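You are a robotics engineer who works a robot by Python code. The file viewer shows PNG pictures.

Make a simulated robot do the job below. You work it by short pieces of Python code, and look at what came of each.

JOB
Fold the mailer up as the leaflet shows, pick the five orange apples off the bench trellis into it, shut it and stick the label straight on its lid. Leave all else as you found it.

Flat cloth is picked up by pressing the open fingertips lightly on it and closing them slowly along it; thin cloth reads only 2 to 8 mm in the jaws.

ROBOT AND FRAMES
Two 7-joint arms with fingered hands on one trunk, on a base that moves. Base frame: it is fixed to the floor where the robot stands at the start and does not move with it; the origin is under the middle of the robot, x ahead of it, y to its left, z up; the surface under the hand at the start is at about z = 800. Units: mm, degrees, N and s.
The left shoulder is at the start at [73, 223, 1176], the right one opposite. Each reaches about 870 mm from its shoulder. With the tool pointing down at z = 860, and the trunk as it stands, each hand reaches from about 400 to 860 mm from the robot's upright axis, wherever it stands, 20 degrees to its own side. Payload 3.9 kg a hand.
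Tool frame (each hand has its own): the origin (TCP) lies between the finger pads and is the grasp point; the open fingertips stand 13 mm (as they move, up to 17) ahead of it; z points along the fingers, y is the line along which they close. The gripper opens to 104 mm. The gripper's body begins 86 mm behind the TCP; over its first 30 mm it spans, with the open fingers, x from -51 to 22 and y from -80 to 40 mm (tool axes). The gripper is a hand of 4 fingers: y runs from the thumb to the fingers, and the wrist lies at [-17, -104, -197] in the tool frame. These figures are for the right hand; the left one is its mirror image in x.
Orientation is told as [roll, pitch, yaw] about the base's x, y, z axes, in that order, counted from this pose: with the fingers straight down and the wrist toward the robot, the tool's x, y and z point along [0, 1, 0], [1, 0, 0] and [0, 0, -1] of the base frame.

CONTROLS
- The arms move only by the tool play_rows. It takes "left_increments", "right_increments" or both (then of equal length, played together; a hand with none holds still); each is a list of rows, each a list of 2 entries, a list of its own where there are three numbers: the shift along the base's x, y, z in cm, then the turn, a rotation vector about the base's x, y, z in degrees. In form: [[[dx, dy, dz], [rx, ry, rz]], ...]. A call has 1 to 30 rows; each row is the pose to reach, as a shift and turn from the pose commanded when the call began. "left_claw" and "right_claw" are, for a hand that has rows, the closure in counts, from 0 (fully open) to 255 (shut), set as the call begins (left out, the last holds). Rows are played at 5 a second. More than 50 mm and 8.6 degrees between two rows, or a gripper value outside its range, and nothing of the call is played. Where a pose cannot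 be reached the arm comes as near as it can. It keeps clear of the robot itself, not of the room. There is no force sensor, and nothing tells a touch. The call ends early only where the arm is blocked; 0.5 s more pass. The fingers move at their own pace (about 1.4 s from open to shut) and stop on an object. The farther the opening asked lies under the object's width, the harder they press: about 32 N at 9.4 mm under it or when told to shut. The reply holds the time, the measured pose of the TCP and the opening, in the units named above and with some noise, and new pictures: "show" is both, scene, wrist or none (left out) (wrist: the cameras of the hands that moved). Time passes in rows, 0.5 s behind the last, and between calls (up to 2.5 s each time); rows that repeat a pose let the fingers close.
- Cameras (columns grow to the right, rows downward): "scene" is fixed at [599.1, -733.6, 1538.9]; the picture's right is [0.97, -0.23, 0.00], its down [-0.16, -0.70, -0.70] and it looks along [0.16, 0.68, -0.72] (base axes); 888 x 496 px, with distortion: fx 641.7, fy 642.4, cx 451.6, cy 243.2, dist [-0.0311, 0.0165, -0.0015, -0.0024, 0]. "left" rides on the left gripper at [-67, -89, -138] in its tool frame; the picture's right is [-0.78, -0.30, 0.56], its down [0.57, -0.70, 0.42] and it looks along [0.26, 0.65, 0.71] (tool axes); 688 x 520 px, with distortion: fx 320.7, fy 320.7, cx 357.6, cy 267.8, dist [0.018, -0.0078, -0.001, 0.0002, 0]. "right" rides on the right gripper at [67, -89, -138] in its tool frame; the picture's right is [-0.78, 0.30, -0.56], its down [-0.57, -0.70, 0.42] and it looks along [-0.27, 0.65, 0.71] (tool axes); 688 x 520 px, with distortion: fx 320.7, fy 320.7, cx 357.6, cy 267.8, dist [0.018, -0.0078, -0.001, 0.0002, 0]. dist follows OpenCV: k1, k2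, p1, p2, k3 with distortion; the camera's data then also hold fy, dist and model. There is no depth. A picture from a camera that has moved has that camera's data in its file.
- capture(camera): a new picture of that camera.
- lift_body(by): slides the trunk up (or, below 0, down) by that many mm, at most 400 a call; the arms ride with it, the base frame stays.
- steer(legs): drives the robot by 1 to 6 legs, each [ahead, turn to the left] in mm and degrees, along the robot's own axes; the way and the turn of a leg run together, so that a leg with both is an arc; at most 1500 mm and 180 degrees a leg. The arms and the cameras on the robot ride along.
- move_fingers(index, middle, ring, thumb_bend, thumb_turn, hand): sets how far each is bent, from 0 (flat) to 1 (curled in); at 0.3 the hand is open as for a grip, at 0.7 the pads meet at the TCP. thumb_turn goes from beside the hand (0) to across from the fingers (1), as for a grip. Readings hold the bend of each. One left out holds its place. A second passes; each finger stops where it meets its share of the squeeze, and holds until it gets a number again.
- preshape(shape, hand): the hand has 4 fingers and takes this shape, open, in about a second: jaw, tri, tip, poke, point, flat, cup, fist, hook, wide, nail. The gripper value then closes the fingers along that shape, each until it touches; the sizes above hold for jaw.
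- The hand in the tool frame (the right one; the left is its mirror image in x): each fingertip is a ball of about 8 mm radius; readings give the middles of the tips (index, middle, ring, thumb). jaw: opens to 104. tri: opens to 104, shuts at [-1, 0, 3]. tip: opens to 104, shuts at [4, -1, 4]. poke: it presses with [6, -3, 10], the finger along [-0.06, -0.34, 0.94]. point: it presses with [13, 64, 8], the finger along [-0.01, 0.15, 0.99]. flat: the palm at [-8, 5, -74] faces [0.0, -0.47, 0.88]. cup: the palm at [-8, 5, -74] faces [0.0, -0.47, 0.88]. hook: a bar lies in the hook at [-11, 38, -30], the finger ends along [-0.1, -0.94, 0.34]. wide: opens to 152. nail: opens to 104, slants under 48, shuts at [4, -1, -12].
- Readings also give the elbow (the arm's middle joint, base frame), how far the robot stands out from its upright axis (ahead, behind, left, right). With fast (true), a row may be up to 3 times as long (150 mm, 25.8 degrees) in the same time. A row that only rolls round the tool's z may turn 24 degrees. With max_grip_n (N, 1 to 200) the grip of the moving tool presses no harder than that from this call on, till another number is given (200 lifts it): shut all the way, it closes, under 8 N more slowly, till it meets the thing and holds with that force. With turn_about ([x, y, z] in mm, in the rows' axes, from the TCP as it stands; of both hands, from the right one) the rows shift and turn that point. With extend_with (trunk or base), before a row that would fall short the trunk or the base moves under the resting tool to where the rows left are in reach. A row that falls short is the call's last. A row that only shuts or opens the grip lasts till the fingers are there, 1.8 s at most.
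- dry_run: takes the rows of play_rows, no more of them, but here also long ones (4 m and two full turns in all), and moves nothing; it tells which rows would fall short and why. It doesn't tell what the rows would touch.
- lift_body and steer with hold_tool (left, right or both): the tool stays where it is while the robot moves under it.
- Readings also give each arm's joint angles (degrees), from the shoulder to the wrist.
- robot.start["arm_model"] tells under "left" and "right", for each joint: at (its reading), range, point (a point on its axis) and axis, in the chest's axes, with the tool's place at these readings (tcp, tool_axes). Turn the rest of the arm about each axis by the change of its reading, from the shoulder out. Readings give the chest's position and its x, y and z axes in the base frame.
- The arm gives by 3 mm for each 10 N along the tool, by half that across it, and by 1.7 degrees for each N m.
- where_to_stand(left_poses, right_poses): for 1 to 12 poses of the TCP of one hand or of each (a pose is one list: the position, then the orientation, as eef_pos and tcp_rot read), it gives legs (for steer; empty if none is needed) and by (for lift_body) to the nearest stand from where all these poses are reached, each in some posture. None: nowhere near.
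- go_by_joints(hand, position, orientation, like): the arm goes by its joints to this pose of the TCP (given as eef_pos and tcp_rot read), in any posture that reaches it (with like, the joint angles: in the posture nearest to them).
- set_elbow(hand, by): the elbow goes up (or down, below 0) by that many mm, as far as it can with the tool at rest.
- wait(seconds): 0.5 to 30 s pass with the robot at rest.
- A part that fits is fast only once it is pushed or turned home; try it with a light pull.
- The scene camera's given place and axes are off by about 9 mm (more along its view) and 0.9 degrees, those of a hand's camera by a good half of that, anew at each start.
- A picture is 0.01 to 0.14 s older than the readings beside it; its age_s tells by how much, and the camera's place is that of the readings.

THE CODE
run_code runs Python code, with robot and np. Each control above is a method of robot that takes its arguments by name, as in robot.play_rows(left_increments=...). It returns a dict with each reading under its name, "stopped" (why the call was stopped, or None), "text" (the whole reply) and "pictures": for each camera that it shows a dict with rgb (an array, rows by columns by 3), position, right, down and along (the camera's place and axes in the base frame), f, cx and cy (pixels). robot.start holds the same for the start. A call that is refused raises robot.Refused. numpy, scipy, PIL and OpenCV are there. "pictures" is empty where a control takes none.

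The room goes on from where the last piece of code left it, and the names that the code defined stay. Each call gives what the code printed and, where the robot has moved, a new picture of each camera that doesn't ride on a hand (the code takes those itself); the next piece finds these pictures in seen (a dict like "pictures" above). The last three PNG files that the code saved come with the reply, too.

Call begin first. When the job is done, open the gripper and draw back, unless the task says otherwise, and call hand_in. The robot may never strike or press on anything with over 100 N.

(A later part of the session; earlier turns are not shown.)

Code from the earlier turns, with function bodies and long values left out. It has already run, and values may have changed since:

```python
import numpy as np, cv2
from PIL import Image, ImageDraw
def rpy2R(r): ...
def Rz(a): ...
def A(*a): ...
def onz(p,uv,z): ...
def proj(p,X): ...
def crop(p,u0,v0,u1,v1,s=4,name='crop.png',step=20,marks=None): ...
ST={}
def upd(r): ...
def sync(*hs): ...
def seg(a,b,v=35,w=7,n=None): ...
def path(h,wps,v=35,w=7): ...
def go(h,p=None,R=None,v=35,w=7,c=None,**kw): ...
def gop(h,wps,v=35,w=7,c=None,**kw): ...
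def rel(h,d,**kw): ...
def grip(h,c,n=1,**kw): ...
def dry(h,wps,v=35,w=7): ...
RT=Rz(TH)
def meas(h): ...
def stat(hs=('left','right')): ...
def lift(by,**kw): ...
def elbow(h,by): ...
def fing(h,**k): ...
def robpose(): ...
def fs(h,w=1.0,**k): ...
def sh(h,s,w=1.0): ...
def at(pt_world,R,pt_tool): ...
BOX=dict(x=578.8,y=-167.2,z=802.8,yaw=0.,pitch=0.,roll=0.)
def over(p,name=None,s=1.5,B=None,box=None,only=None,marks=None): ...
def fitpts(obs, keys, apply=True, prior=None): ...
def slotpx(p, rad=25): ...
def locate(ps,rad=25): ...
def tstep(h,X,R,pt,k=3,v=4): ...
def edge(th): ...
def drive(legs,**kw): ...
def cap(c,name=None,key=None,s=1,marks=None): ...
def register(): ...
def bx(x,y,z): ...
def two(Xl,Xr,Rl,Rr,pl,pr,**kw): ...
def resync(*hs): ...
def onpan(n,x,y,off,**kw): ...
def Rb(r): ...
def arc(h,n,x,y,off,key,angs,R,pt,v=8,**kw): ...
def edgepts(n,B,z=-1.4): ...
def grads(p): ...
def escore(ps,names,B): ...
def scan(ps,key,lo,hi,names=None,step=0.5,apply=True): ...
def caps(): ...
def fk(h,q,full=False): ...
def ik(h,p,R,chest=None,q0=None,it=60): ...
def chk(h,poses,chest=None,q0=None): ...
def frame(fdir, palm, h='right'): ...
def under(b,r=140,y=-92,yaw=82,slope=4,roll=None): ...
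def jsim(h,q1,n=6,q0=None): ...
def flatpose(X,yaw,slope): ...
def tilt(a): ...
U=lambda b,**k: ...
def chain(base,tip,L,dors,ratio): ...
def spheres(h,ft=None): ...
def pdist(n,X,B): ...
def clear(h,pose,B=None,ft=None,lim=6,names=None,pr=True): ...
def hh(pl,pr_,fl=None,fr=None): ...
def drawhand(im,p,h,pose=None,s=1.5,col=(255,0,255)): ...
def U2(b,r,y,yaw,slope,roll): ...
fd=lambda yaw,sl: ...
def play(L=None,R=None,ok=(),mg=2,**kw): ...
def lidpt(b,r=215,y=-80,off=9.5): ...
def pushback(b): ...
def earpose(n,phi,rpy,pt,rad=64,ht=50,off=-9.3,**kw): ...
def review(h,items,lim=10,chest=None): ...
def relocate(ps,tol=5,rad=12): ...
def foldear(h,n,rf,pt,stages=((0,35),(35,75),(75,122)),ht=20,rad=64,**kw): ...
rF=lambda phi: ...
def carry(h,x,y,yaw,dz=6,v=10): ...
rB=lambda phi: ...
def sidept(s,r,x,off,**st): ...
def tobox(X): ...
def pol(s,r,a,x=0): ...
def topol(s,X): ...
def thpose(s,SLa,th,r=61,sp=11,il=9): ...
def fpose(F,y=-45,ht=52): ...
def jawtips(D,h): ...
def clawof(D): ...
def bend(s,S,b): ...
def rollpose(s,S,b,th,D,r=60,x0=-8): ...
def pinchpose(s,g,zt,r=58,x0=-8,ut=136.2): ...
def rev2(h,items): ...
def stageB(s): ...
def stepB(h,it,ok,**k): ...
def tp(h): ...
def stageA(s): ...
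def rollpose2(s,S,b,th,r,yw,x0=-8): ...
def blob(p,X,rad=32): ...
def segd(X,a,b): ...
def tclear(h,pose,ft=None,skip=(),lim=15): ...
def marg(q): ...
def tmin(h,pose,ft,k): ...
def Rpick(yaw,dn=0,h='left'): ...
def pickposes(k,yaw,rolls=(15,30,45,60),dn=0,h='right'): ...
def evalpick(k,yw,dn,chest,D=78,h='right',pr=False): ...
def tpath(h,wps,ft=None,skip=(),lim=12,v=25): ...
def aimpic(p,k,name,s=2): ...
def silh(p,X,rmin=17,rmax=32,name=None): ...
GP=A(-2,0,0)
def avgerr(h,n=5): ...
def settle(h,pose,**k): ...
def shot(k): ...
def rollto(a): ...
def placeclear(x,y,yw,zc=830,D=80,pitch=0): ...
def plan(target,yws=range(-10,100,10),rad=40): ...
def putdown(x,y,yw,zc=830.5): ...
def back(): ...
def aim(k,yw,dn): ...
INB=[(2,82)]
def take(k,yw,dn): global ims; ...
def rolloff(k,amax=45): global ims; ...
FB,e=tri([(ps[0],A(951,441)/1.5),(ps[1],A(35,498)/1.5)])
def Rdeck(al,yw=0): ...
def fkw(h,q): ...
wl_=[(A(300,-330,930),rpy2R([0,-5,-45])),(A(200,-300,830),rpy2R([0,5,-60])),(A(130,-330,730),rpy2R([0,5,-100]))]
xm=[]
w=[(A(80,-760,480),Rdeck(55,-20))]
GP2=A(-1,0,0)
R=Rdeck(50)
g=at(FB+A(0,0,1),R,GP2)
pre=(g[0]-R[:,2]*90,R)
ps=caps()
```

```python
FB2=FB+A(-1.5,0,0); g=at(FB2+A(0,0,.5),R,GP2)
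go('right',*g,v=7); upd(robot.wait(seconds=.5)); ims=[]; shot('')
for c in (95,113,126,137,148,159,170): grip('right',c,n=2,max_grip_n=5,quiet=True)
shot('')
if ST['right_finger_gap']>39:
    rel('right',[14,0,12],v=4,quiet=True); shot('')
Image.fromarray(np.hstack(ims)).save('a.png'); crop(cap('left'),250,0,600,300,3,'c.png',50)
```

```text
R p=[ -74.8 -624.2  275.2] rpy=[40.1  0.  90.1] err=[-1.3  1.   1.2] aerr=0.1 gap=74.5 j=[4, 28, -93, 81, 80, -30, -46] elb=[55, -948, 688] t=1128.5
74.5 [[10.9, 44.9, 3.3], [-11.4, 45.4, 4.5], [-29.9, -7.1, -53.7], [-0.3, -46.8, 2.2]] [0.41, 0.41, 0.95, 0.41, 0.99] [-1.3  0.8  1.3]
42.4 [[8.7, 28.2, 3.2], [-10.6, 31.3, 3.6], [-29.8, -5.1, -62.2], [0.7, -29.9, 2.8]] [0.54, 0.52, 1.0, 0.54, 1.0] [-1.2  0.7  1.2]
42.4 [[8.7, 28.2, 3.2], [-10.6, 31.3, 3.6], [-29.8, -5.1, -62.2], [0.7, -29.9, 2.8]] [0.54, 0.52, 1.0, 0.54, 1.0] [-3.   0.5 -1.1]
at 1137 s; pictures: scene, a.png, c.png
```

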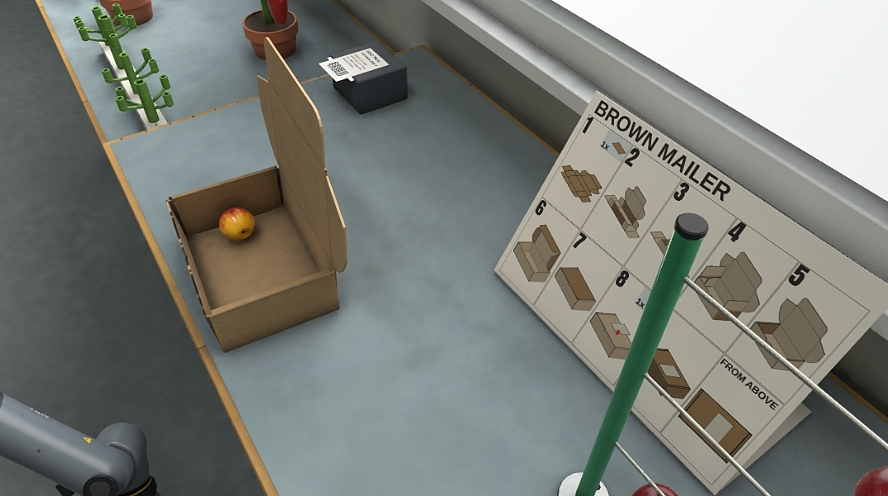

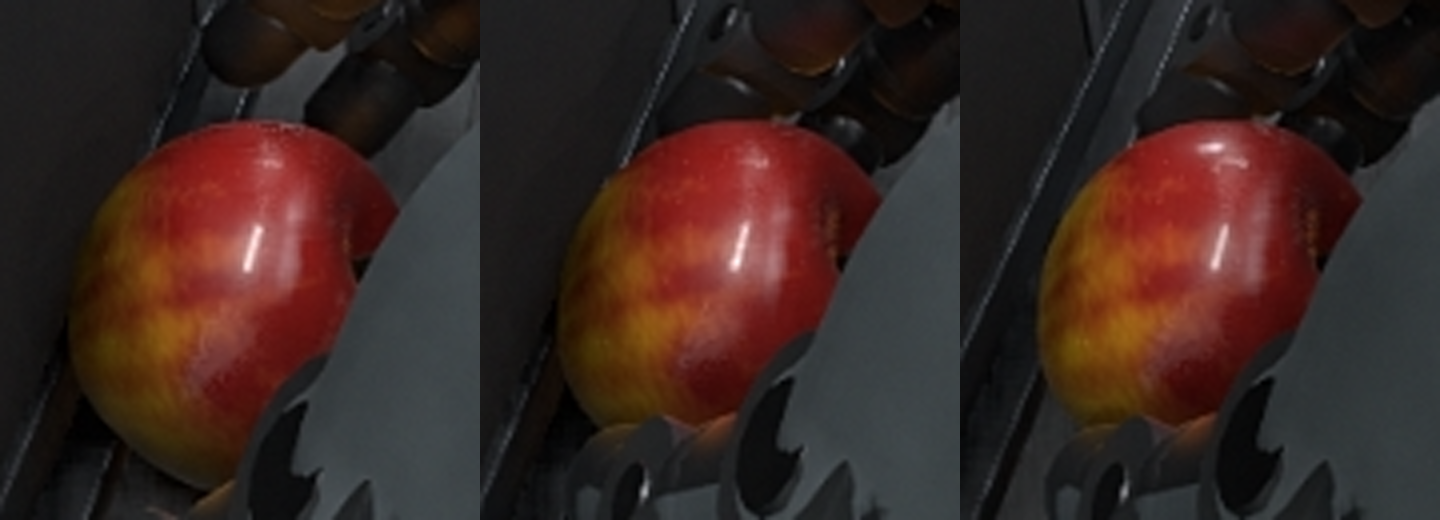

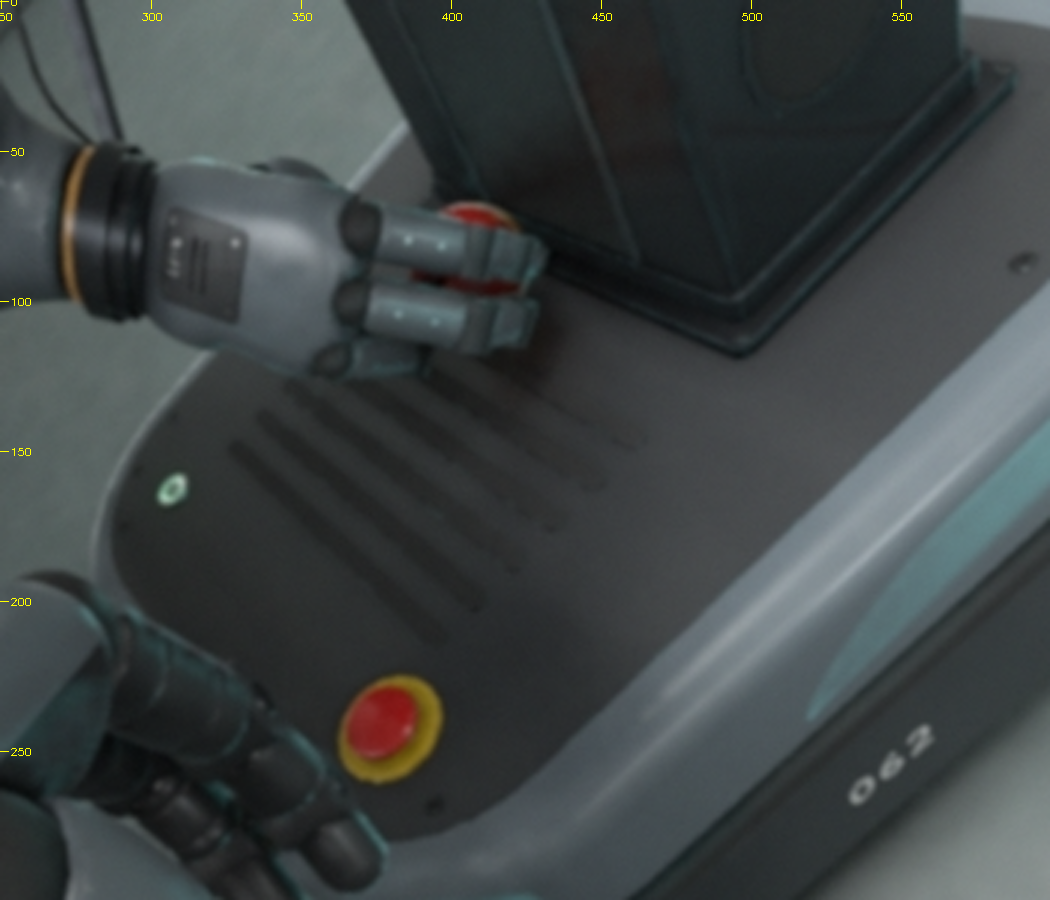

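```python
gop('right',[pre,(A(80,-760,450),Rdeck(55,-20))],v=15)
lift(220); lift(220)
for h in ('left','right'):
    C,r,nm=spheres(h); P,R_=meas(h); X=P+C@R_.T; print(h,P,'xmax',(X[:,0]+r).max(),'zmin',(X[:,2]-r).min())
w=[(A(230,-830,930),rpy2R([10,5,30])),(A(420,-880,1010),rpy2R([0,-10,-5]))]
print(tpath('right',w,lim=20),dry('right',path('right',w,25))[:200]); chk('right',w)
gop('right',w,v=15,w=5); ims=[]; shot(''); Image.fromarray(ims[0]).save('a.png'); print(robpose())
```

```text
R p=[  79.  -760.6  448.8] rpy=[35.2  0.  70.1] err=[-1.  -0.6 -1.2] aerr=0.2 gap=41.8 j=[9, 77, -78, 128, 93, -26, -38] elb=[71, -1113, 868] t=1141.1
left [ 131.3 -329.6  849.9] xmax 208.44660190060316 zmin 835.9547723309236
right [  78.2 -760.2  887.8] xmax 213.98829105619643 zmin 871.2480958145936
[] every row is in reach
right fingertips at the last pose, as now bent (base frame): [[721.0, -666.0, 1013.0], [729.0, -685.0, 1013.0], [689.0, -715.0, 1073.0], [668.0, -689.0, 1004.0]]
  r p=[ 230 -830  930] q=[-21  82 -49 132   1 -22  57] e=0/0 elb=[   -7 -1125  1337] wrist=[ 180 -918 1129]
  r p=[ 420 -880 1010] q=[-11  64 -36 128  -7 -53  75] e=0/0 elb=[   14 -1095  1252] wrist=[ 282 -885 1185]
  R p=[ 420.9 -878.4 1012. ] rpy=[-0.2 -9.8 -5.2] err=[0.9 1.6 2. ] aerr=0.4 gap=42.2 j=[-18, 46, -25, 128, -6, -56, 55] elb=[-27, -1037, 1197] t=1153.5
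42.2 [[8.7, 28.2, 3.2], [-10.6, 31.3, 3.6], [-29.8, -5.7, -62.6], [-0.4, -28.8, 2.9]] [0.55, 0.52, 1.0, 0.53, 1.0] [0.9 1.6 2. ]
(array([ -38.6, -617.8, 1395.7]), np.float64(0.4192485620311963))
at 1153 s; pictures: scene, a.png
```

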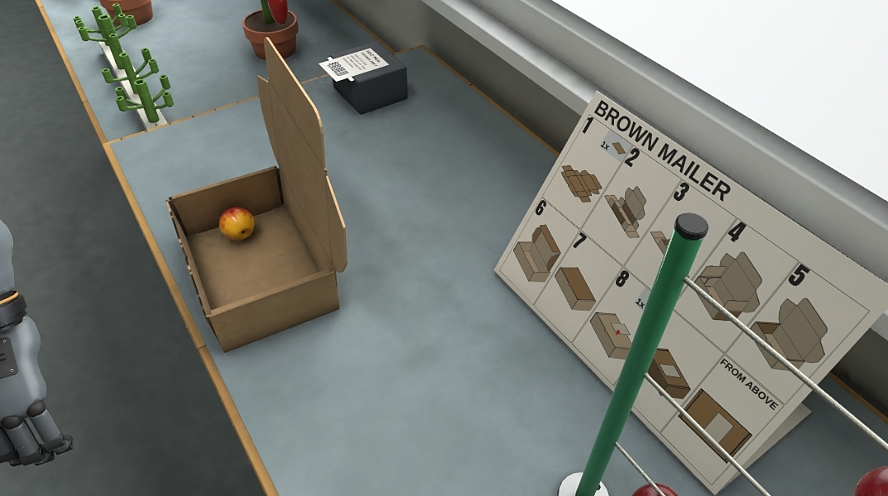

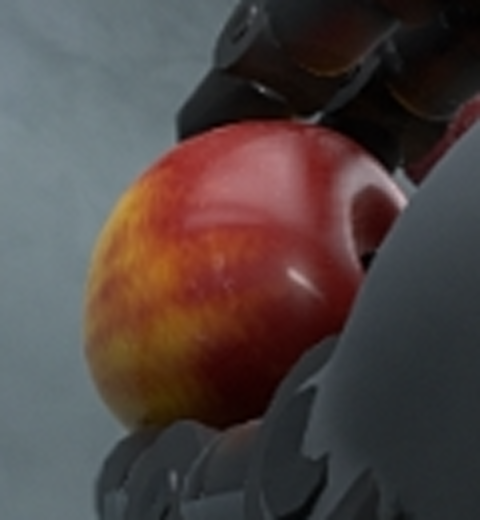

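```python
lift(-120,hold_tool='right'); sync('right')
def tobx():
    drive([[0,49-robpose()[1]]])
    gop('right',[(A(432,-400,1000),rpy2R([0,-5,40])),(bx(-15,-50,960),Rb([0,0,25]))],v=20,quiet=True)
    drive([[80,0]],hold_tool='right'); sync('right')
def placeclear(x,y,yw,zc=830,D=80,pitch=0):
    R=Rb([0,pitch,yw]); pose=at(bx(x,y,zc),R,GP); T=jawtips(D,'right')
    if ST['right_shape']=='tri': T[2]=A(-30,-7,-54)
    C,r,nm=spheres('right',T); X=pose[0]+C@R.T
    Xb=(X-A(BOX['x'],BOX['y'],0))@Rz(BOX['yaw']); low=Xb[:,2]<884+r
    dw=min(np.min((79.8-Xb[:,0]-r)[Xb[:,2]<1120]),np.min((79.8+Xb[:,0]-r)[low]),np.min((118-abs(Xb[:,1])-r)[low]))
    da=min([np.min(np.linalg.norm(Xb-A(*a,828),axis=1)-r-26) for a in INB]+[99])
    dc=min([np.hypot(x-a[0],y-a[1])-53 for a in INB]+[99]); de=min(79.8-abs(x)-27,118-abs(y)-27)
    return pose,dw,da,dc,de
INB=[(-3,81)]; GP=A(-3,0,-3)
tobx(); pl_=plan((34,38),rad=24); print(pl_)
```

```text
robot (array([ -39.3, -619.2, 1280. ]), np.float64(49.071090838999524))
robot (array([  12.5, -557.9, 1278.9]), np.float64(49.08919291434984))
plan [12.7 18.  22.  50.   9.5  8.3  9.6] [ 26.  27. -53.  89.   3. -66.  66.]
(np.int64(18), np.int64(22), 50)
at 1164 s; pictures: scene
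```

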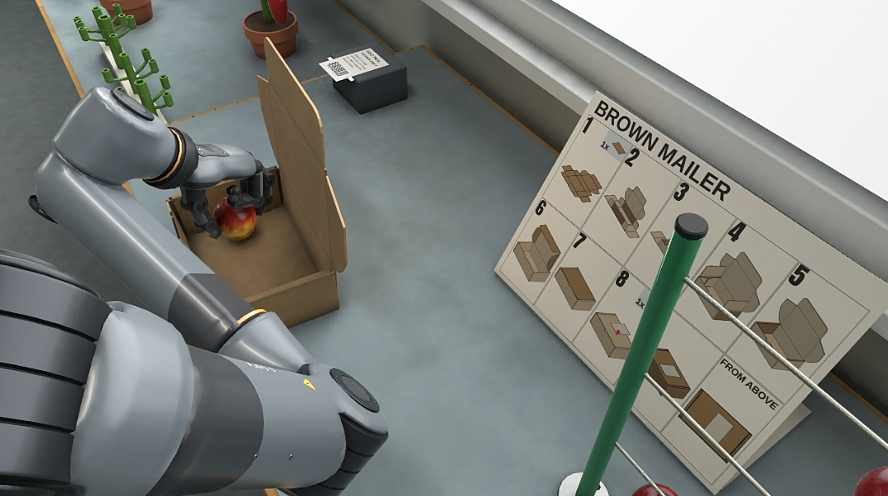

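```python
x,y,yw=pl_; pose=placeclear(x,y,yw,829.5)[0]; up=(pose[0]+Rz(BOX['yaw'])@A(-4,0,105),pose[1])
go('right',*up,v=20,quiet=True); gop('right',[(pose[0]+A(0,0,50),pose[1]),(pose[0]+A(0,0,10),pose[1])],v=12,quiet=True)
go('right',*pose,v=3)
for c in (140,125,105): grip('right',c,n=2,quiet=True,ok='all')
grip('right',105,n=2,quiet=True,ok='all',max_grip_n=1); upd(robot.wait(seconds=1))
def gray(p): return cv2.GaussianBlur(p['rgb'].astype(np.float32),(0,0),.8)
def track(p0,p1,box,rad=8):
    u0,v0,u1,v1=box; T=gray(p0)[v0:v1,u0:u1]; I=gray(p1)[v0-rad:v1+rad,u0-rad:u1+rad]
    M=cv2.matchTemplate(I,T,cv2.TM_CCOEFF_NORMED); _,mx,_,(c,r)=cv2.minMaxLoc(M)
    if not(0<c<2*rad and 0<r<2*rad): return A(99,99,mx)
    P=M[r-1:r+2,c-1:c+2].astype(float); gx=(P[1,2]-P[1,0])/2; gy=(P[2,1]-P[0,1])/2; H=np.array([[P[1,2]+P[1,0]-2*P[1,1],(P[2,2]+P[0,0]-P[0,2]-P[2,0])/4],[0,P[2,1]+P[0,1]-2*P[1,1]]]); H[1,0]=H[0,1]
    d=-np.linalg.solve(H,[gx,gy]); return A(c-rad+d[0],r-rad+d[1],mx)
p0=cap('right'); crop(p0,295,235,435,425,5,'a.png',20); print(ST['right_bend'],ST['right_fingertips'])
TB=(322,376,352,408); IB=(352,256,382,280); AB=(332,300,372,345)
np.set_printoptions(precision=2)
for b in (.47,.474,.478,.482,.486):
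    fing('right',thumb_bend=b); p=cap('right'); print(b,ST['right_bend'],ST['right_fingertips'][3],'thumb',track(p0,p,TB),'idx',track(p0,p,IB),'apple',track(p0,p,AB))
```

```text
R p=[ 462.3 -166.8  826.2] rpy=[ 0.2 -0.1 44.6] err=[ 0.4 -0.4 -0.3] aerr=0.2 gap=41.9 j=[24, 24, -50, 88, 2, -66, 64] elb=[390, -600, 1042] t=1169.6
[0.47, 0.47, 0.95, 0.47, 1.0] [[10.0, 38.4, 4.1], [-11.0, 37.2, 4.2], [-29.6, -7.1, -53.3], [-1.0, -39.4, 3.2]]
0.47 [0.47, 0.47, 0.95, 0.47, 1.0] [-1.0, -39.4, 3.2] thumb [ 0.06 -0.02  1.  ] idx [-0.06 -0.01  1.  ] apple [-0.02 -0.02  1.  ]
0.474 [0.47, 0.47, 0.95, 0.47, 1.0] [-1.0, -39.4, 3.2] thumb [0.03 0.03 1.  ] idx [-0.06  0.02  1.  ] apple [-0.06 -0.1   1.  ]
0.478 [0.47, 0.47, 0.95, 0.47, 1.0] [-1.0, -39.4, 3.2] thumb [ 0.04 -0.01  1.  ] idx [-0.05  0.01  1.  ] apple [-0.09 -0.09  1.  ]
0.482 [0.47, 0.47, 0.95, 0.48, 1.0] [0.7, -38.2, 3.7] thumb [ 0.75 -2.63  0.95] idx [-0.07 -0.04  0.99] apple [ 0.59 -2.51  0.98]
0.486 [0.47, 0.47, 0.95, 0.48, 1.0] [0.7, -38.2, 3.7] thumb [ 0.75 -2.62  0.95] idx [-0.05 -0.03  0.99] apple [ 0.64 -2.52  0.98]
at 1179 s; pictures: scene, a.png
```

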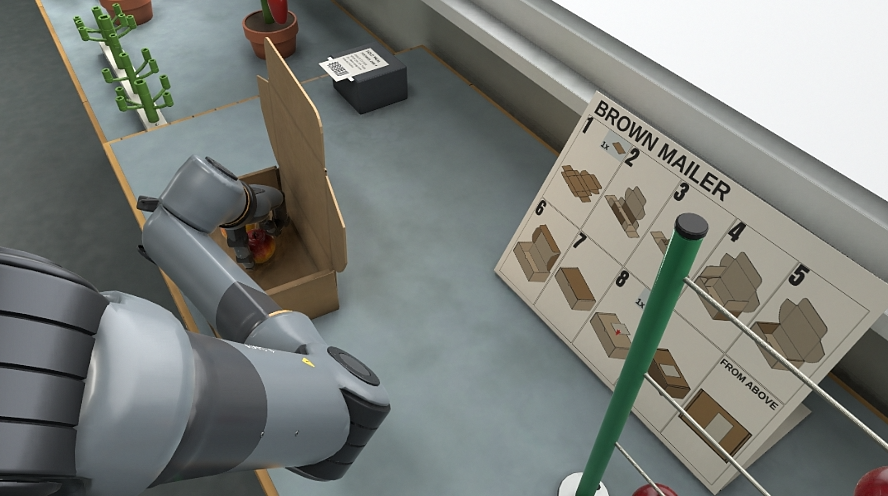

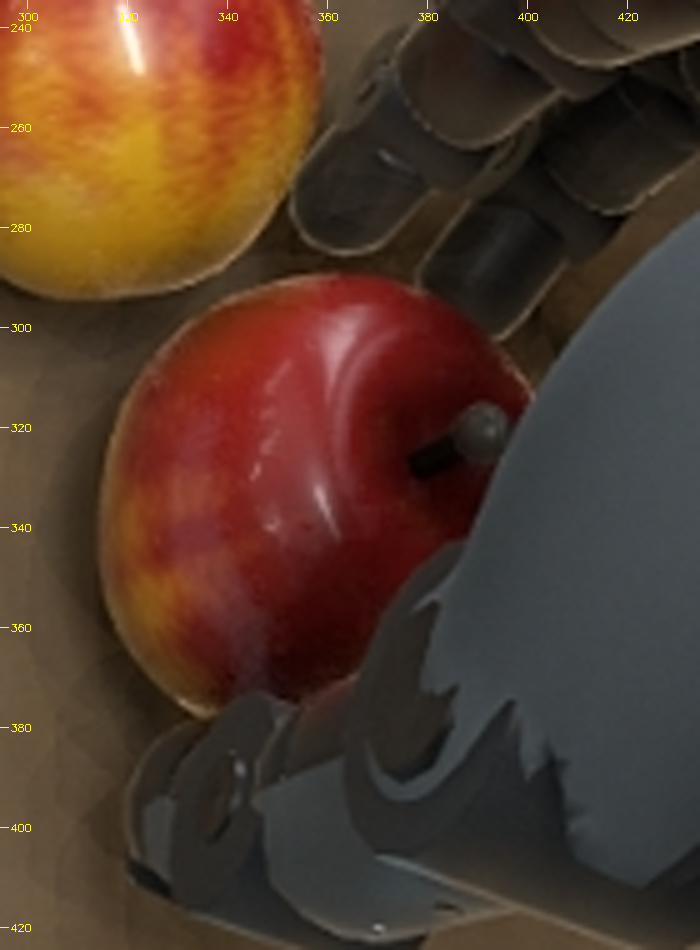

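```python
t0=ST['t']
for f,n in ((1,1),(1,1),(1,3),(2,3),(3,3),(5,3)):
    grip('right',170,n=n,quiet=True,ok='all',max_grip_n=f); p=cap('right')
    print(f,round(ST['t']-t0,1),ST['right_finger_gap'],ST['right_bend'],[ST['right_fingertips'][i][1] for i in (0,1,3)],'thumb',track(p0,p,TB,24),'idx',track(p0,p,IB,24),'apple',track(p0,p,AB,24))
crop(p,295,235,435,425,5,'a.png',20)
```

```text
1 1.1 46.3 [0.52, 0.52, 0.96, 0.53, 1.0] [31.8, 31.2, -30.9] thumb [  4.06 -13.02   0.8 ] idx [-0.9   0.14  0.85] apple [  4.42 -10.42   0.96]
1 1.8 44.7 [0.52, 0.53, 0.96, 0.54, 1.0] [31.8, 30.4, -30.9] thumb [  3.87 -13.7    0.81] idx [-0.67 -0.36  0.85] apple [  4.97 -10.49   0.97]
1 2.5 44.2 [0.52, 0.53, 0.96, 0.54, 1.0] [30.7, 30.4, -30.9] thumb [  4.04 -13.26   0.78] idx [-0.72 -0.02  0.85] apple [  4.65 -10.14   0.97]
2 3.2 43.4 [0.52, 0.53, 0.97, 0.55, 1.0] [30.7, 30.4, -31.2] thumb [  4.37 -13.63   0.76] idx [-0.76 -0.19  0.85] apple [  4.56 -10.16   0.96]
3 3.9 43.6 [0.52, 0.54, 0.99, 0.53, 1.0] [30.7, 29.3, -29.7] thumb [  3.86 -14.2    0.68] idx [-0.9  -0.37  0.84] apple [  3.99 -11.03   0.96]
5 4.6 43.8 [0.53, 0.54, 1.0, 0.53, 1.0] [29.9, 27.8, -29.6] thumb [  4.62 -13.8    0.68] idx [-0.67 -0.43  0.83] apple [  5.16 -10.8    0.97]
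at 1183 s; pictures: scene, a.png
```

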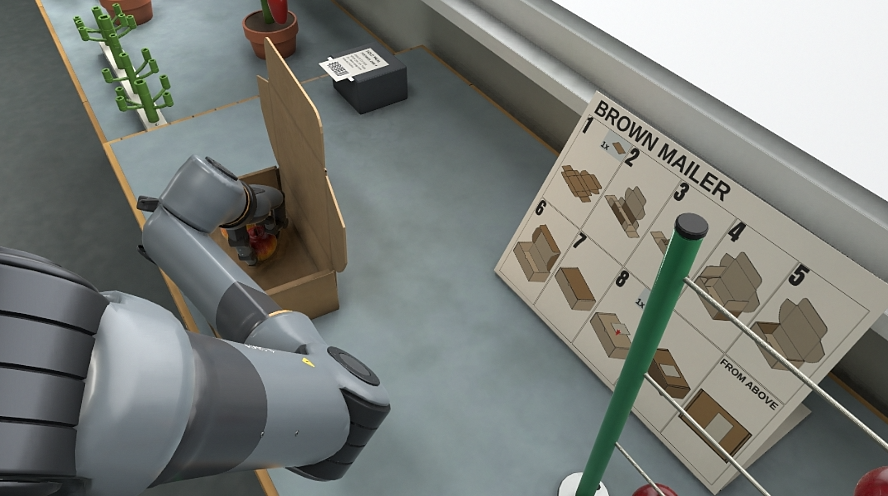

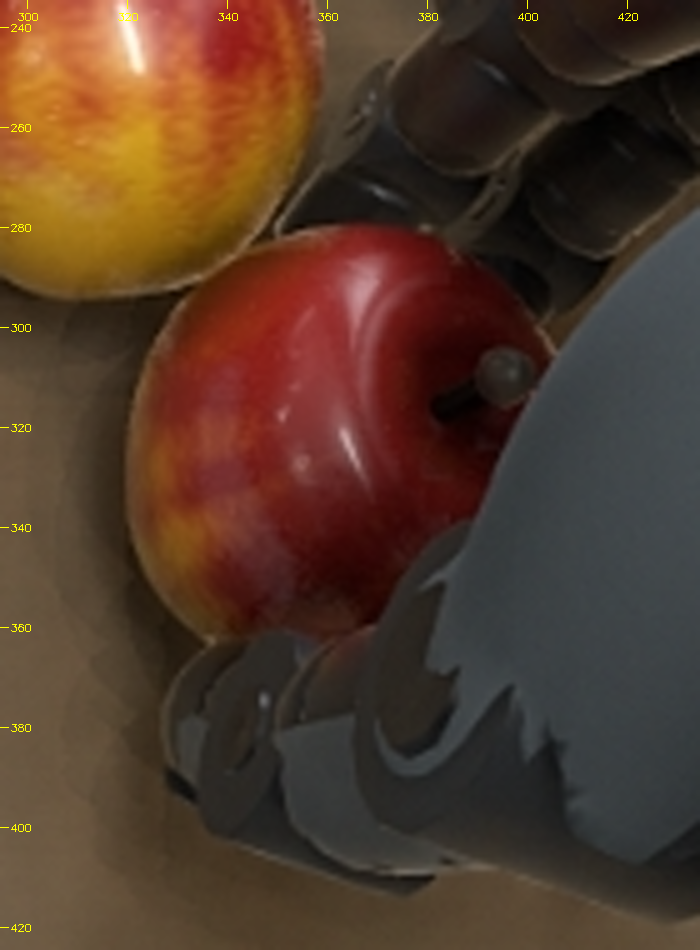

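```python
ref=cap('right')
grip('right',118,n=3,quiet=True,ok='all',max_grip_n=8); p=cap('right'); print('open',ST['right_finger_gap'],ST['right_bend'],track(ref,p,AB,24))
t0=ST['t']; fing('right',index=.62,middle=.62,thumb_bend=.62); p=cap('right'); print(ST['t']-t0,ST['right_finger_gap'],ST['right_bend'],ST['right_fingertips'],track(ref,p,AB,24))
rel('right',[0,0,6],v=3,quiet=True,ok='all'); upd(robot.wait(seconds=2)); p=cap('right'); print('lifted',ST['right_finger_gap'],ST['right_bend'],ST['right_fingertips'],track(ref,p,AB,24))
rel('right',[0,0,-6],v=3,quiet=True,ok='all')
for c in (140,125,105): grip('right',c,n=2,quiet=True,ok='all')
upd(robot.wait(seconds=.7))
gop('right',[(pose[0]+A(0,0,50),pose[1]),up],v=10,quiet=True,mg=0,max_grip_n=200)
upd(robot.wait(seconds=1)); ps=caps(); over(ps[1],'b.png',1.5)
```

```text
open 55.3 [0.49, 0.49, 0.95, 0.49, 1.0] [-1.14  0.18  0.98]
1.199999999999818 45.6 [0.49, 0.51, 0.95, 0.55, 1.0] [[9.8, 34.2, 5.2], [-11.2, 32.2, 4.9], [-30.1, -6.8, -54.0], [1.8, -25.8, 2.9]] [ 0.83 -6.05  0.97]
lifted 45.6 [0.49, 0.5, 0.95, 0.55, 1.0] [[9.8, 34.2, 5.2], [-10.9, 32.2, 6.1], [-30.1, -6.8, -54.0], [1.8, -25.8, 2.9]] [ 0.91 -6.21  0.97]
at 1197 s; pictures: scene, b.png
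```

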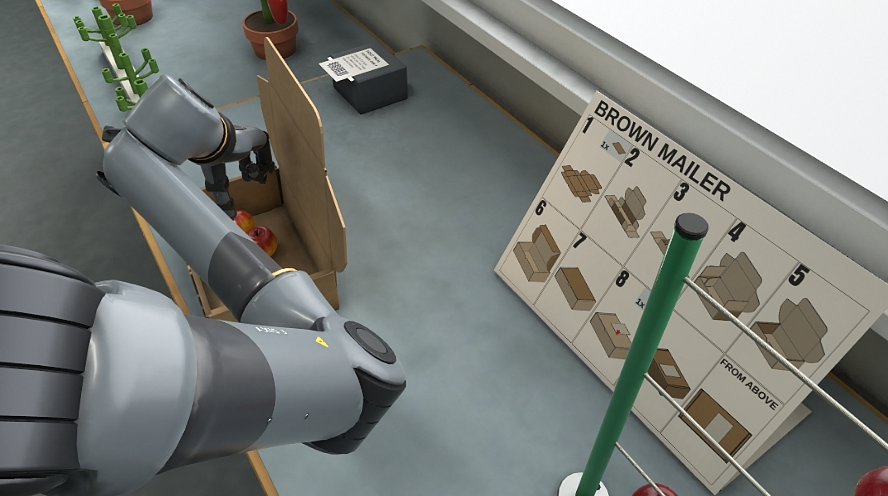

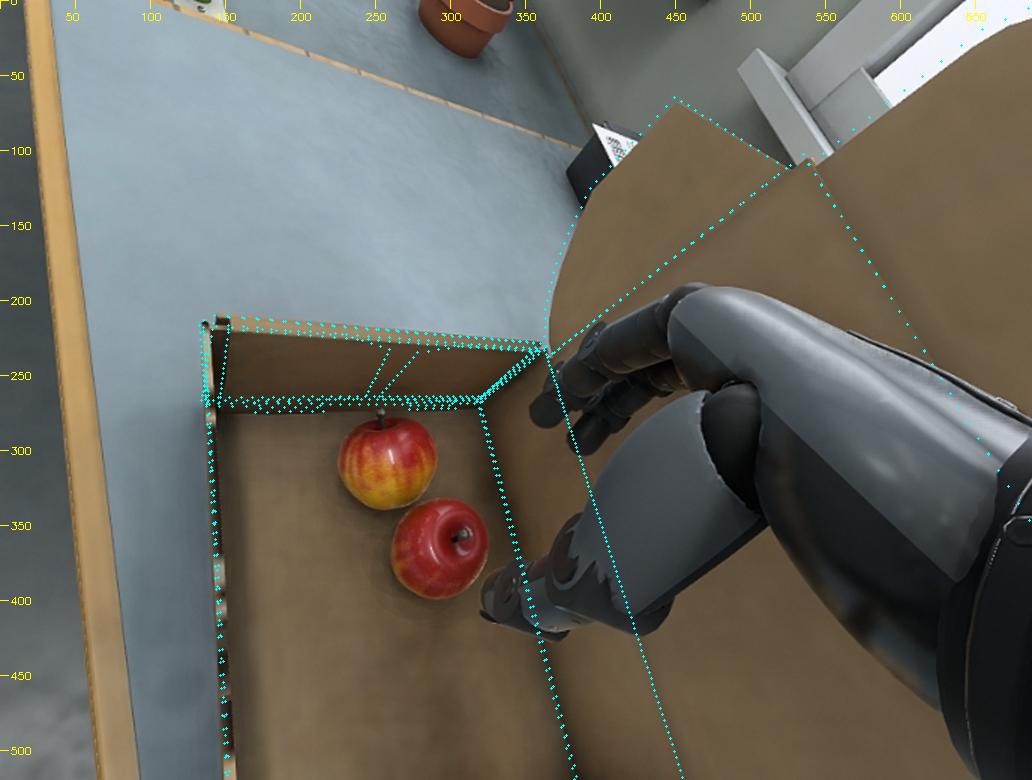

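```python
INB=[tuple(tobox(onz(ps[1],A(*uv)/1.5,827))[:2]) for uv in ((387,463),(439,548))]; print(INB)
Rw=Rb([0,0,90]); T=jawtips(47,'right')
tw=at(bx(-10,-139.5,835),Rw,T[3])
go('right',tw[0]+A(0,0,95),Rw,v=20,quiet=True); grip('right',clawof(47),n=3,quiet=True)
go('right',*tw,v=10,mg=1); upd(robot.wait(seconds=1)); p0=cap('right'); s0=cap('scene'); crop(p0,150,100,520,500,2.5,'a.png',20); tp('right')
```

```text
[(np.float64(-3.704146929272464), np.float64(73.82554814342906)), (np.float64(16.027426900093573), np.float64(23.80217695057074))]
CLEAR: ['right[8/10] spR:ring2=-5 IR:ring2=-5 SR:ring2=-2', 'right[9/10] IR:ring2=-9 eBR:ring2=-6 spR:ring2=-6 SR:ring2=-3']
Traceback (most recent call last):
  File "code180", line 5, in <module>
    go('right',*tw,v=10,mg=1); upd(robot.wait(seconds=1)); p0=cap('right'); s0=cap('scene'); crop(p0,150,100,520,500,2.5,'a.png',20); tp('right')
    ~~^^^^^^^^^^^^^^^^^^^^^^^
  File "code79", line 17, in play
    if bad: print('CLEAR:',bad[:6]); raise Stop()
                                     ^^^^^^^^^^^^
Stop
at 1200 s; pictures: scene
```

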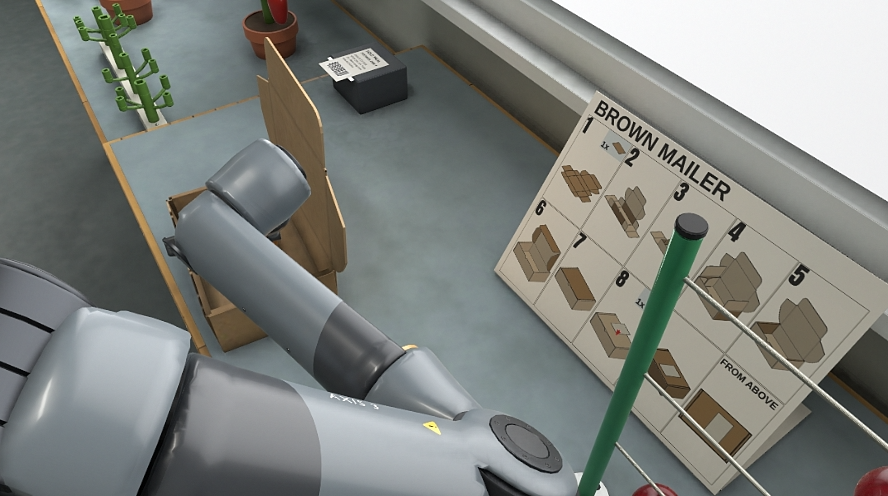

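```python
sh('right','jaw',1.2); grip('right',clawof(47),n=4,quiet=True); print(ST['right_fingertips'])
go('right',*tw,v=10,mg=1); upd(robot.wait(seconds=1)); p0=cap('right'); s0=cap('scene'); crop(p0,150,100,520,500,2.5,'a.png',20); tp('right')
cn=[proj(p0,bx(-83,-127,802))[0],proj(p0,bx(-80,-124,881))[0]]; print(cn)
BX=[(int(c[0])-10,int(c[1])-10,int(c[0])+10,int(c[1])+10) for c in cn]
for i in range(3):
    grip('right',255,n=1,max_grip_n=1,quiet=True,ok='all'); p=cap('right'); print(ST['t'],[track(p0,p,b,20) for b in BX]); tp('right')
crop(p,150,100,520,500,2.5,'b.png',20)
```

```text
jaw [0.31, 0.3, 0.3, 0.36, 0.98] [[12.1, 57.1, 2.3], [-11.2, 59.7, 4.3], [-35.5, 58.5, 0.5], [0.0, -59.9, 0.3]]
[[9.1, 23.7, 3.7], [-10.3, 23.0, 4.0], [-30.7, 22.7, 0.6], [0.5, -23.7, 2.9]]
  R p=[ 423.24 -304.31  837.2 ] rpy=[ 0.1  0.2 84.8] err=[ 0.14 -1.38 -1.04] aerr=0.3 gap=30.7 j=[5, 50, -44, 119, 26, -49, 21] elb=[414, -756, 1082] t=1207.3
gap 30.7 [-18.94 -93.35 833.17] [  1.16 -94.47 832.84] [ 20.87 -94.17 836.21] [ -10.13 -140.71  834.04] err [ 0.14 -1.38 -1.34]
[array([221.1 , 293.29]), array([283.14, 218.19])]
1210.4 [array([ 0.27, -0.02,  1.  ]), array([0.12, 0.23, 0.99])]
gap 4.2 [ -16.94 -112.44  833.2 ] [   0.65 -111.14  832.96] [  19.97 -112.61  835.83] [  -9.69 -135.9   833.97] err [ 0.08 -1.25 -0.94]
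1210.7 [array([ 0.39, -0.23,  1.  ]), array([0.21, 0.09, 0.99])]
gap 4.8 [ -16.84 -112.47  833.2 ] [   0.75 -111.16  832.96] [  20.07 -112.63  835.83] [  -9.6  -135.92  833.97] err [ 0.17 -1.29 -0.94]
1211.0 [array([ 0.31, -0.27,  1.  ]), array([ 0.24, -0.02,  0.99])]
gap 5.4 [ -16.84 -112.47  833.1 ] [   0.75 -111.16  832.86] [  20.07 -112.63  835.73] [  -9.6  -135.92  833.87] err [ 0.17 -1.29 -1.04]
at 1211 s; pictures: scene, a.png, b.png
```

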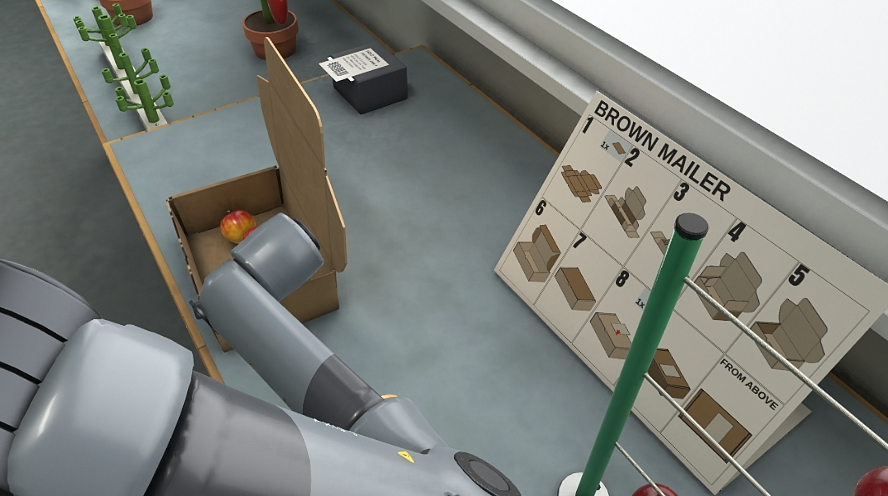

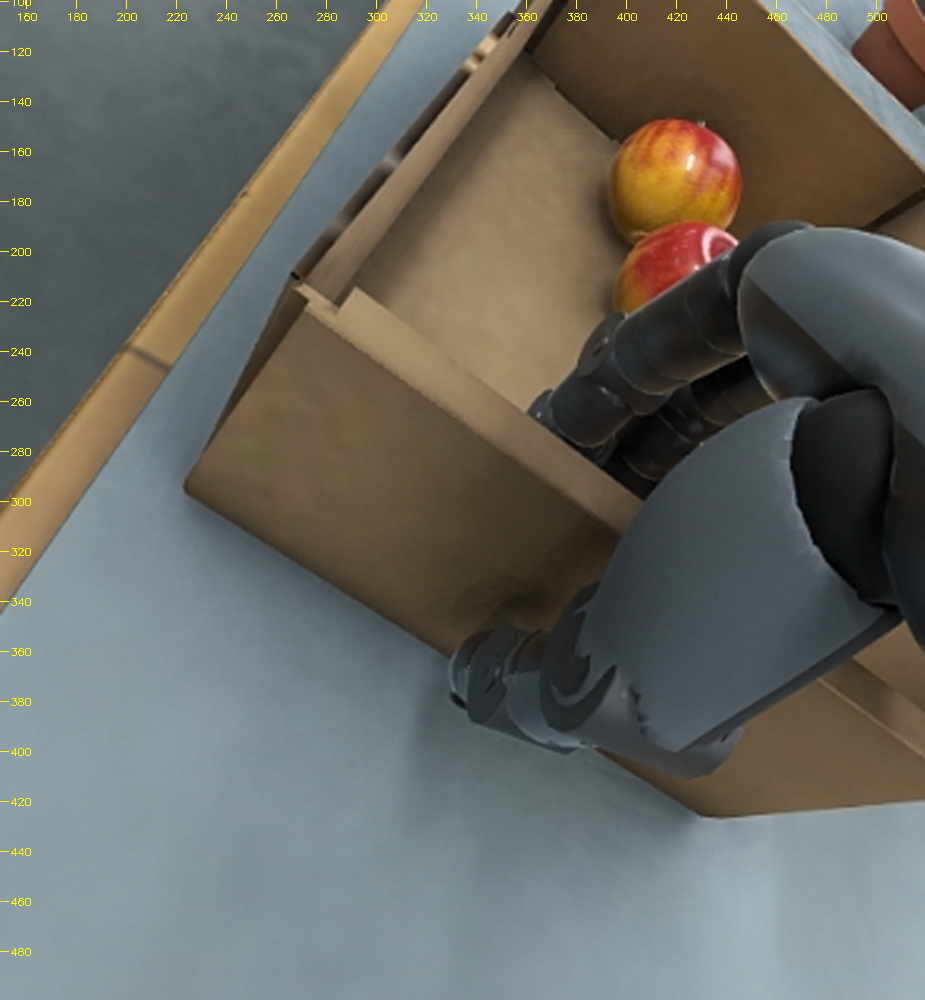

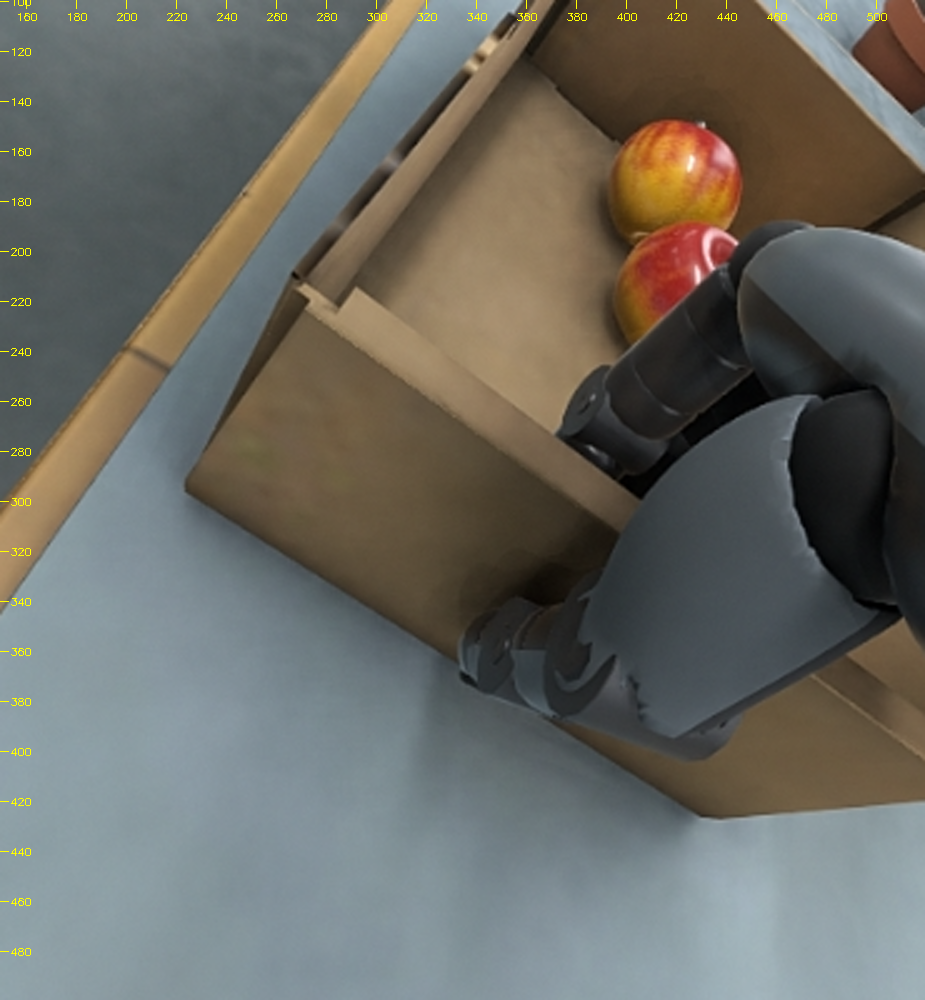

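```python
grip('right',clawof(47),n=4,quiet=True,ok='all',max_grip_n=1); upd(robot.wait(seconds=1)); p0=cap('right'); tp('right')
fing('right',index=.78,middle=.78,thumb_bend=.72); p=cap('right'); print([track(p0,p,b,20) for b in BX],ST['right_bend']); tp('right')
upd(robot.wait(seconds=1)); p=cap('right'); print([track(p0,p,b,20) for b in BX],ST['right_bend']); tp('right')
grip('right',clawof(52),n=4,quiet=True,ok='all'); upd(robot.wait(seconds=1)); tp('right')
rel('right',[0,0,95],v=12,quiet=True,mg=0)
# in free air: does a preset ring finger stay when the gripper value takes over?
grip('right',100,n=4,quiet=True); fs('right',1.5,ring=.71)
t0=ST['t']; rel('right',[0,0,1.5],c=255,quiet=True,ok='all'); print(ST['t']-t0,ST['right_bend'],ST['right_fingertips'])
upd(robot.wait(seconds=.5)); print(ST['t']-t0,ST['right_bend'],ST['right_fingertips'])
grip('right',92,n=4,quiet=True,max_grip_n=200)
```

```text
gap 28.4 [-18.7  -93.97 832.64] [  0.5  -93.72 832.6 ] [ 21.51 -94.15 836.77] [ -10.07 -142.05  833.89] err [ 0.23 -1.42 -1.24]
[array([-0.04,  0.01,  1.  ]), array([0.05, 0.04, 1.  ])] [0.64, 0.64, 0.58, 0.6, 1.0]
gap 26.2 [-17.28 -99.16 835.45] [  1.52 -99.71 835.22] [ 21.51 -94.15 836.77] [  -8.98 -139.94  835.18] err [ 0.23 -1.42 -1.24]
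[array([-0.04,  0.03,  1.  ]), array([0.03, 0.02, 1.  ])] [0.71, 0.69, 0.58, 0.6, 1.0]
gap 20.7 [ -18.06 -104.65  838.27] [   1.23 -104.6   837.04] [ 21.51 -94.15 836.77] [  -9.98 -139.44  834.18] err [ 0.23 -1.42 -1.24]
gap 34.3 [-18.81 -92.27 833.13] [  1.79 -92.22 833.19] [ 22.4  -90.55 836.75] [  -9.87 -142.65  832.89] err [ 0.23 -1.42 -1.24]
{'ring': 0.71} [0.46, 0.46, 0.47, 0.45, 1.0] [[9.7, 39.2, 3.8], [-11.7, 38.6, 3.6], [-33.9, 37.9, -0.2], [0.0, -40.1, 2.8]]
0.6999999999998181 [0.51, 0.51, 0.52, 0.48, 1.0] [[10.6, 32.2, 3.2], [-10.2, 31.5, 3.9], [-32.9, 31.2, -0.7], [-0.6, -34.6, 2.5]]
1.199999999999818 [0.58, 0.58, 0.59, 0.55, 1.0] [[8.0, 24.2, 4.9], [-11.1, 23.2, 3.8], [-31.4, 22.3, -0.3], [0.4, -29.2, 2.4]]
at 1227 s; pictures: scene
```

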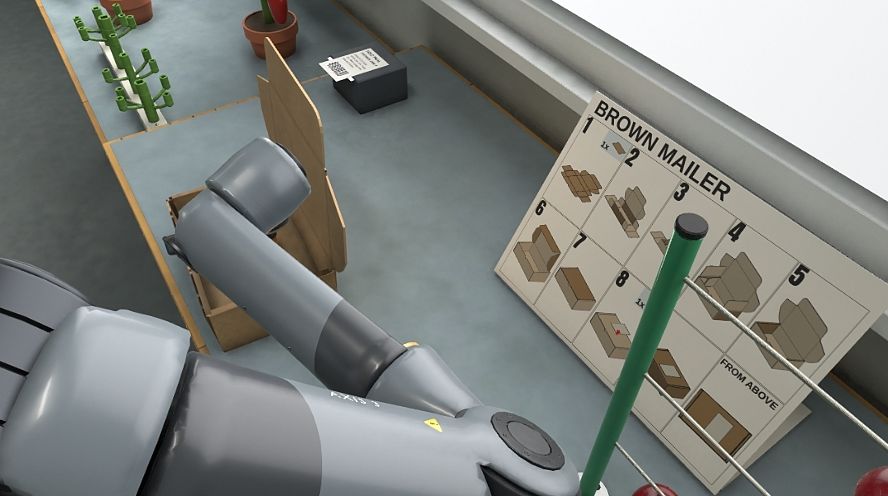

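```python
import time, inspect
stat()
print(robpose())
back()
print(robpose()); stat()
V=caps(); Image.fromarray(V[1]['rgb']).resize((1032,780)).save('a.png')
```

```text
L p=[ -92.84 -241.62  729.2 ] rpy=[  0.1   4.8 -51.5] err=[-0.2  -0.25  0.1 ] aerr=0.1 gap=42.7 j=[-28, 75, -36, 124, 76, -40, -84] elb=[-358, -232, 1197] t=1227.4
  R p=[ 423.63 -302.96  933.5 ] rpy=[ 0.1  0.2 84.7] err=[ 0.52 -0.03 -1.24] aerr=0.3 gap=68.8 j=[9, 58, -37, 132, 35, -59, 24] elb=[443, -758, 1118] t=1227.4
(array([  11.99, -559.12, 1278.4 ]), np.float64(49.083840680691566))
robot (array([ -39.4 , -618.74, 1279.2 ]), np.float64(49.078488829172244))
robot (array([ -39.29, -619.31, 1280.2 ]), np.float64(0.1382757874435967))
(array([ -39.29, -619.31, 1280.2 ]), np.float64(0.1382757874435967))
  L p=[ 131.79 -331.15  729.8 ] rpy=[   0.1    4.8 -100.4] err=[0. 0. 0.] aerr=0.0 gap=42.7 j=[-28, 75, -36, 124, 76, -40, -84] elb=[-39, -125, 1197] t=1237.9
  R p=[ 410.77 -864.   1012.  ] rpy=[-0.3 -9.8 -7.2] err=[0. 0. 0.] aerr=0.0 gap=68.8 j=[-13, 36, -18, 144, 0, -80, 42] elb=[-9, -1002, 1036] t=1237.9
at 1238 s; pictures: scene, a.png
```

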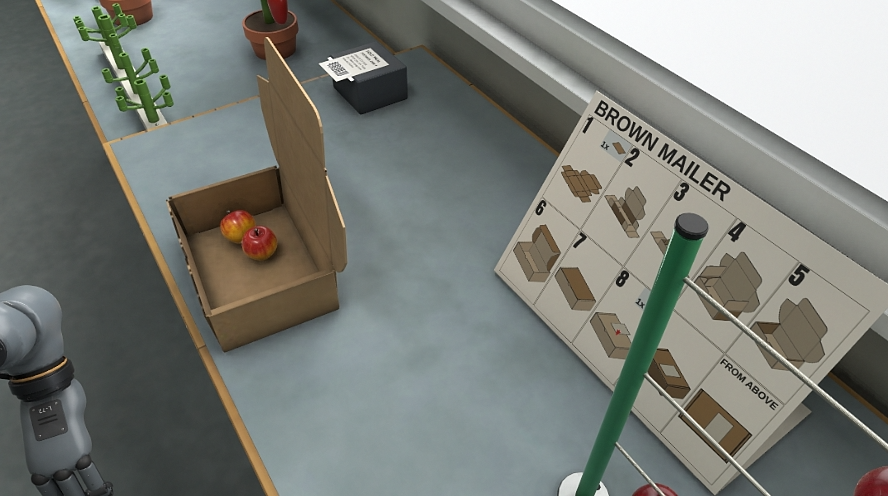

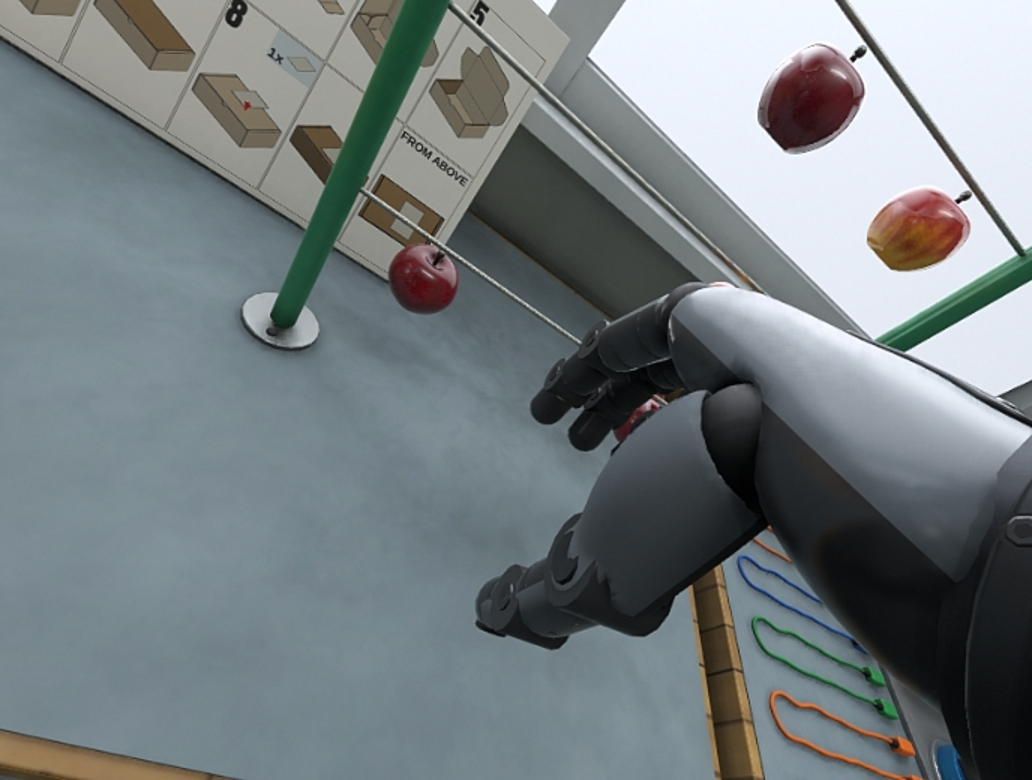

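```python
GP=A(8,1,0)
for yw,dn in ((5,12),(5,6),(0,6),(0,0),(8,12),(-5,5)):
    pre,g,ro=pickposes('M2',yw,dn=dn)
    o=[]
    for p_ in (pre,g,ro[1],ro[2]):
        q,e,a,el,wr=ik('right',*p_); o.append((round(e,1),round(marg(q))))
    print(yw,dn,o,'|',tclear('right',g,jawtips(66,'right'),['M2']),'|',tclear('right',ro[2],jawtips(60,'right'),['M2']))
```

```text
5 12 [(np.float64(0.0), 19), (np.float64(0.0), 17), (np.float64(0.0), 30), (np.float64(0.0), 27)] |  | 
5 6 [(np.float64(0.0), 12), (np.float64(111.1), 1), (np.float64(0.0), 30), (np.float64(0.0), 29)] |  | 
0 6 [(np.float64(285.5), 1), (np.float64(161.9), 1), (np.float64(0.0), 28), (np.float64(0.0), 27)] |  | 
0 0 [(np.float64(184.4), 1), (np.float64(248.4), 1), (np.float64(0.0), 27), (np.float64(0.0), 29)] |  | 
8 12 [(np.float64(0.0), 19), (np.float64(0.0), 18), (np.float64(0.0), 31), (np.float64(0.0), 27)] |  | 
-5 5 [(np.float64(234.4), 1), (np.float64(47.5), 1), (np.float64(0.0), 27), (np.float64(0.0), 26)] |  | 
at 1238 s; pictures: none, as the robot has not moved
```

```python
print(ST['right_shape'])
V=aim('M2',5,12); stat()
Image.fromarray(V[1]['rgb']).resize((1032,780)).save('b.png')
```

```text
jaw
[] every row is in reach
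right fingertips at the last pose, as now bent (base frame): [[924.0, -756.0, 1040.0], [908.0, -763.0, 1028.0], [889.0, -771.0, 
  R p=[ 543.71 -991.98 1044.1 ] rpy=[ 78.3  -0.1 -85.1] err=[-0.09  1.78 -1.51] aerr=0.3 gap=68.8 j=[-10, 2, 1, 109, -56, -35, 141] elb=[8, -854, 987] t=1242.7
  L p=[ 131.45 -330.91  729.8 ] rpy=[   0.1    4.8 -100.3] err=[-0.34  0.23  0.  ] aerr=0.1 gap=42.7 j=[-28, 75, -36, 124, 76, -40, -84] elb=[-39, -125, 1197] t=1243.3
  R p=[ 543.89 -993.54 1044.6 ] rpy=[ 78.   -0.2 -85.1] err=[ 0.09  0.23 -1.01] aerr=0.2 gap=68.8 j=[-10, 2, 1, 109, -56, -35, 141] elb=[9, -852, 987] t=1243.3
at 1243 s; pictures: scene, a.png, b.png
```

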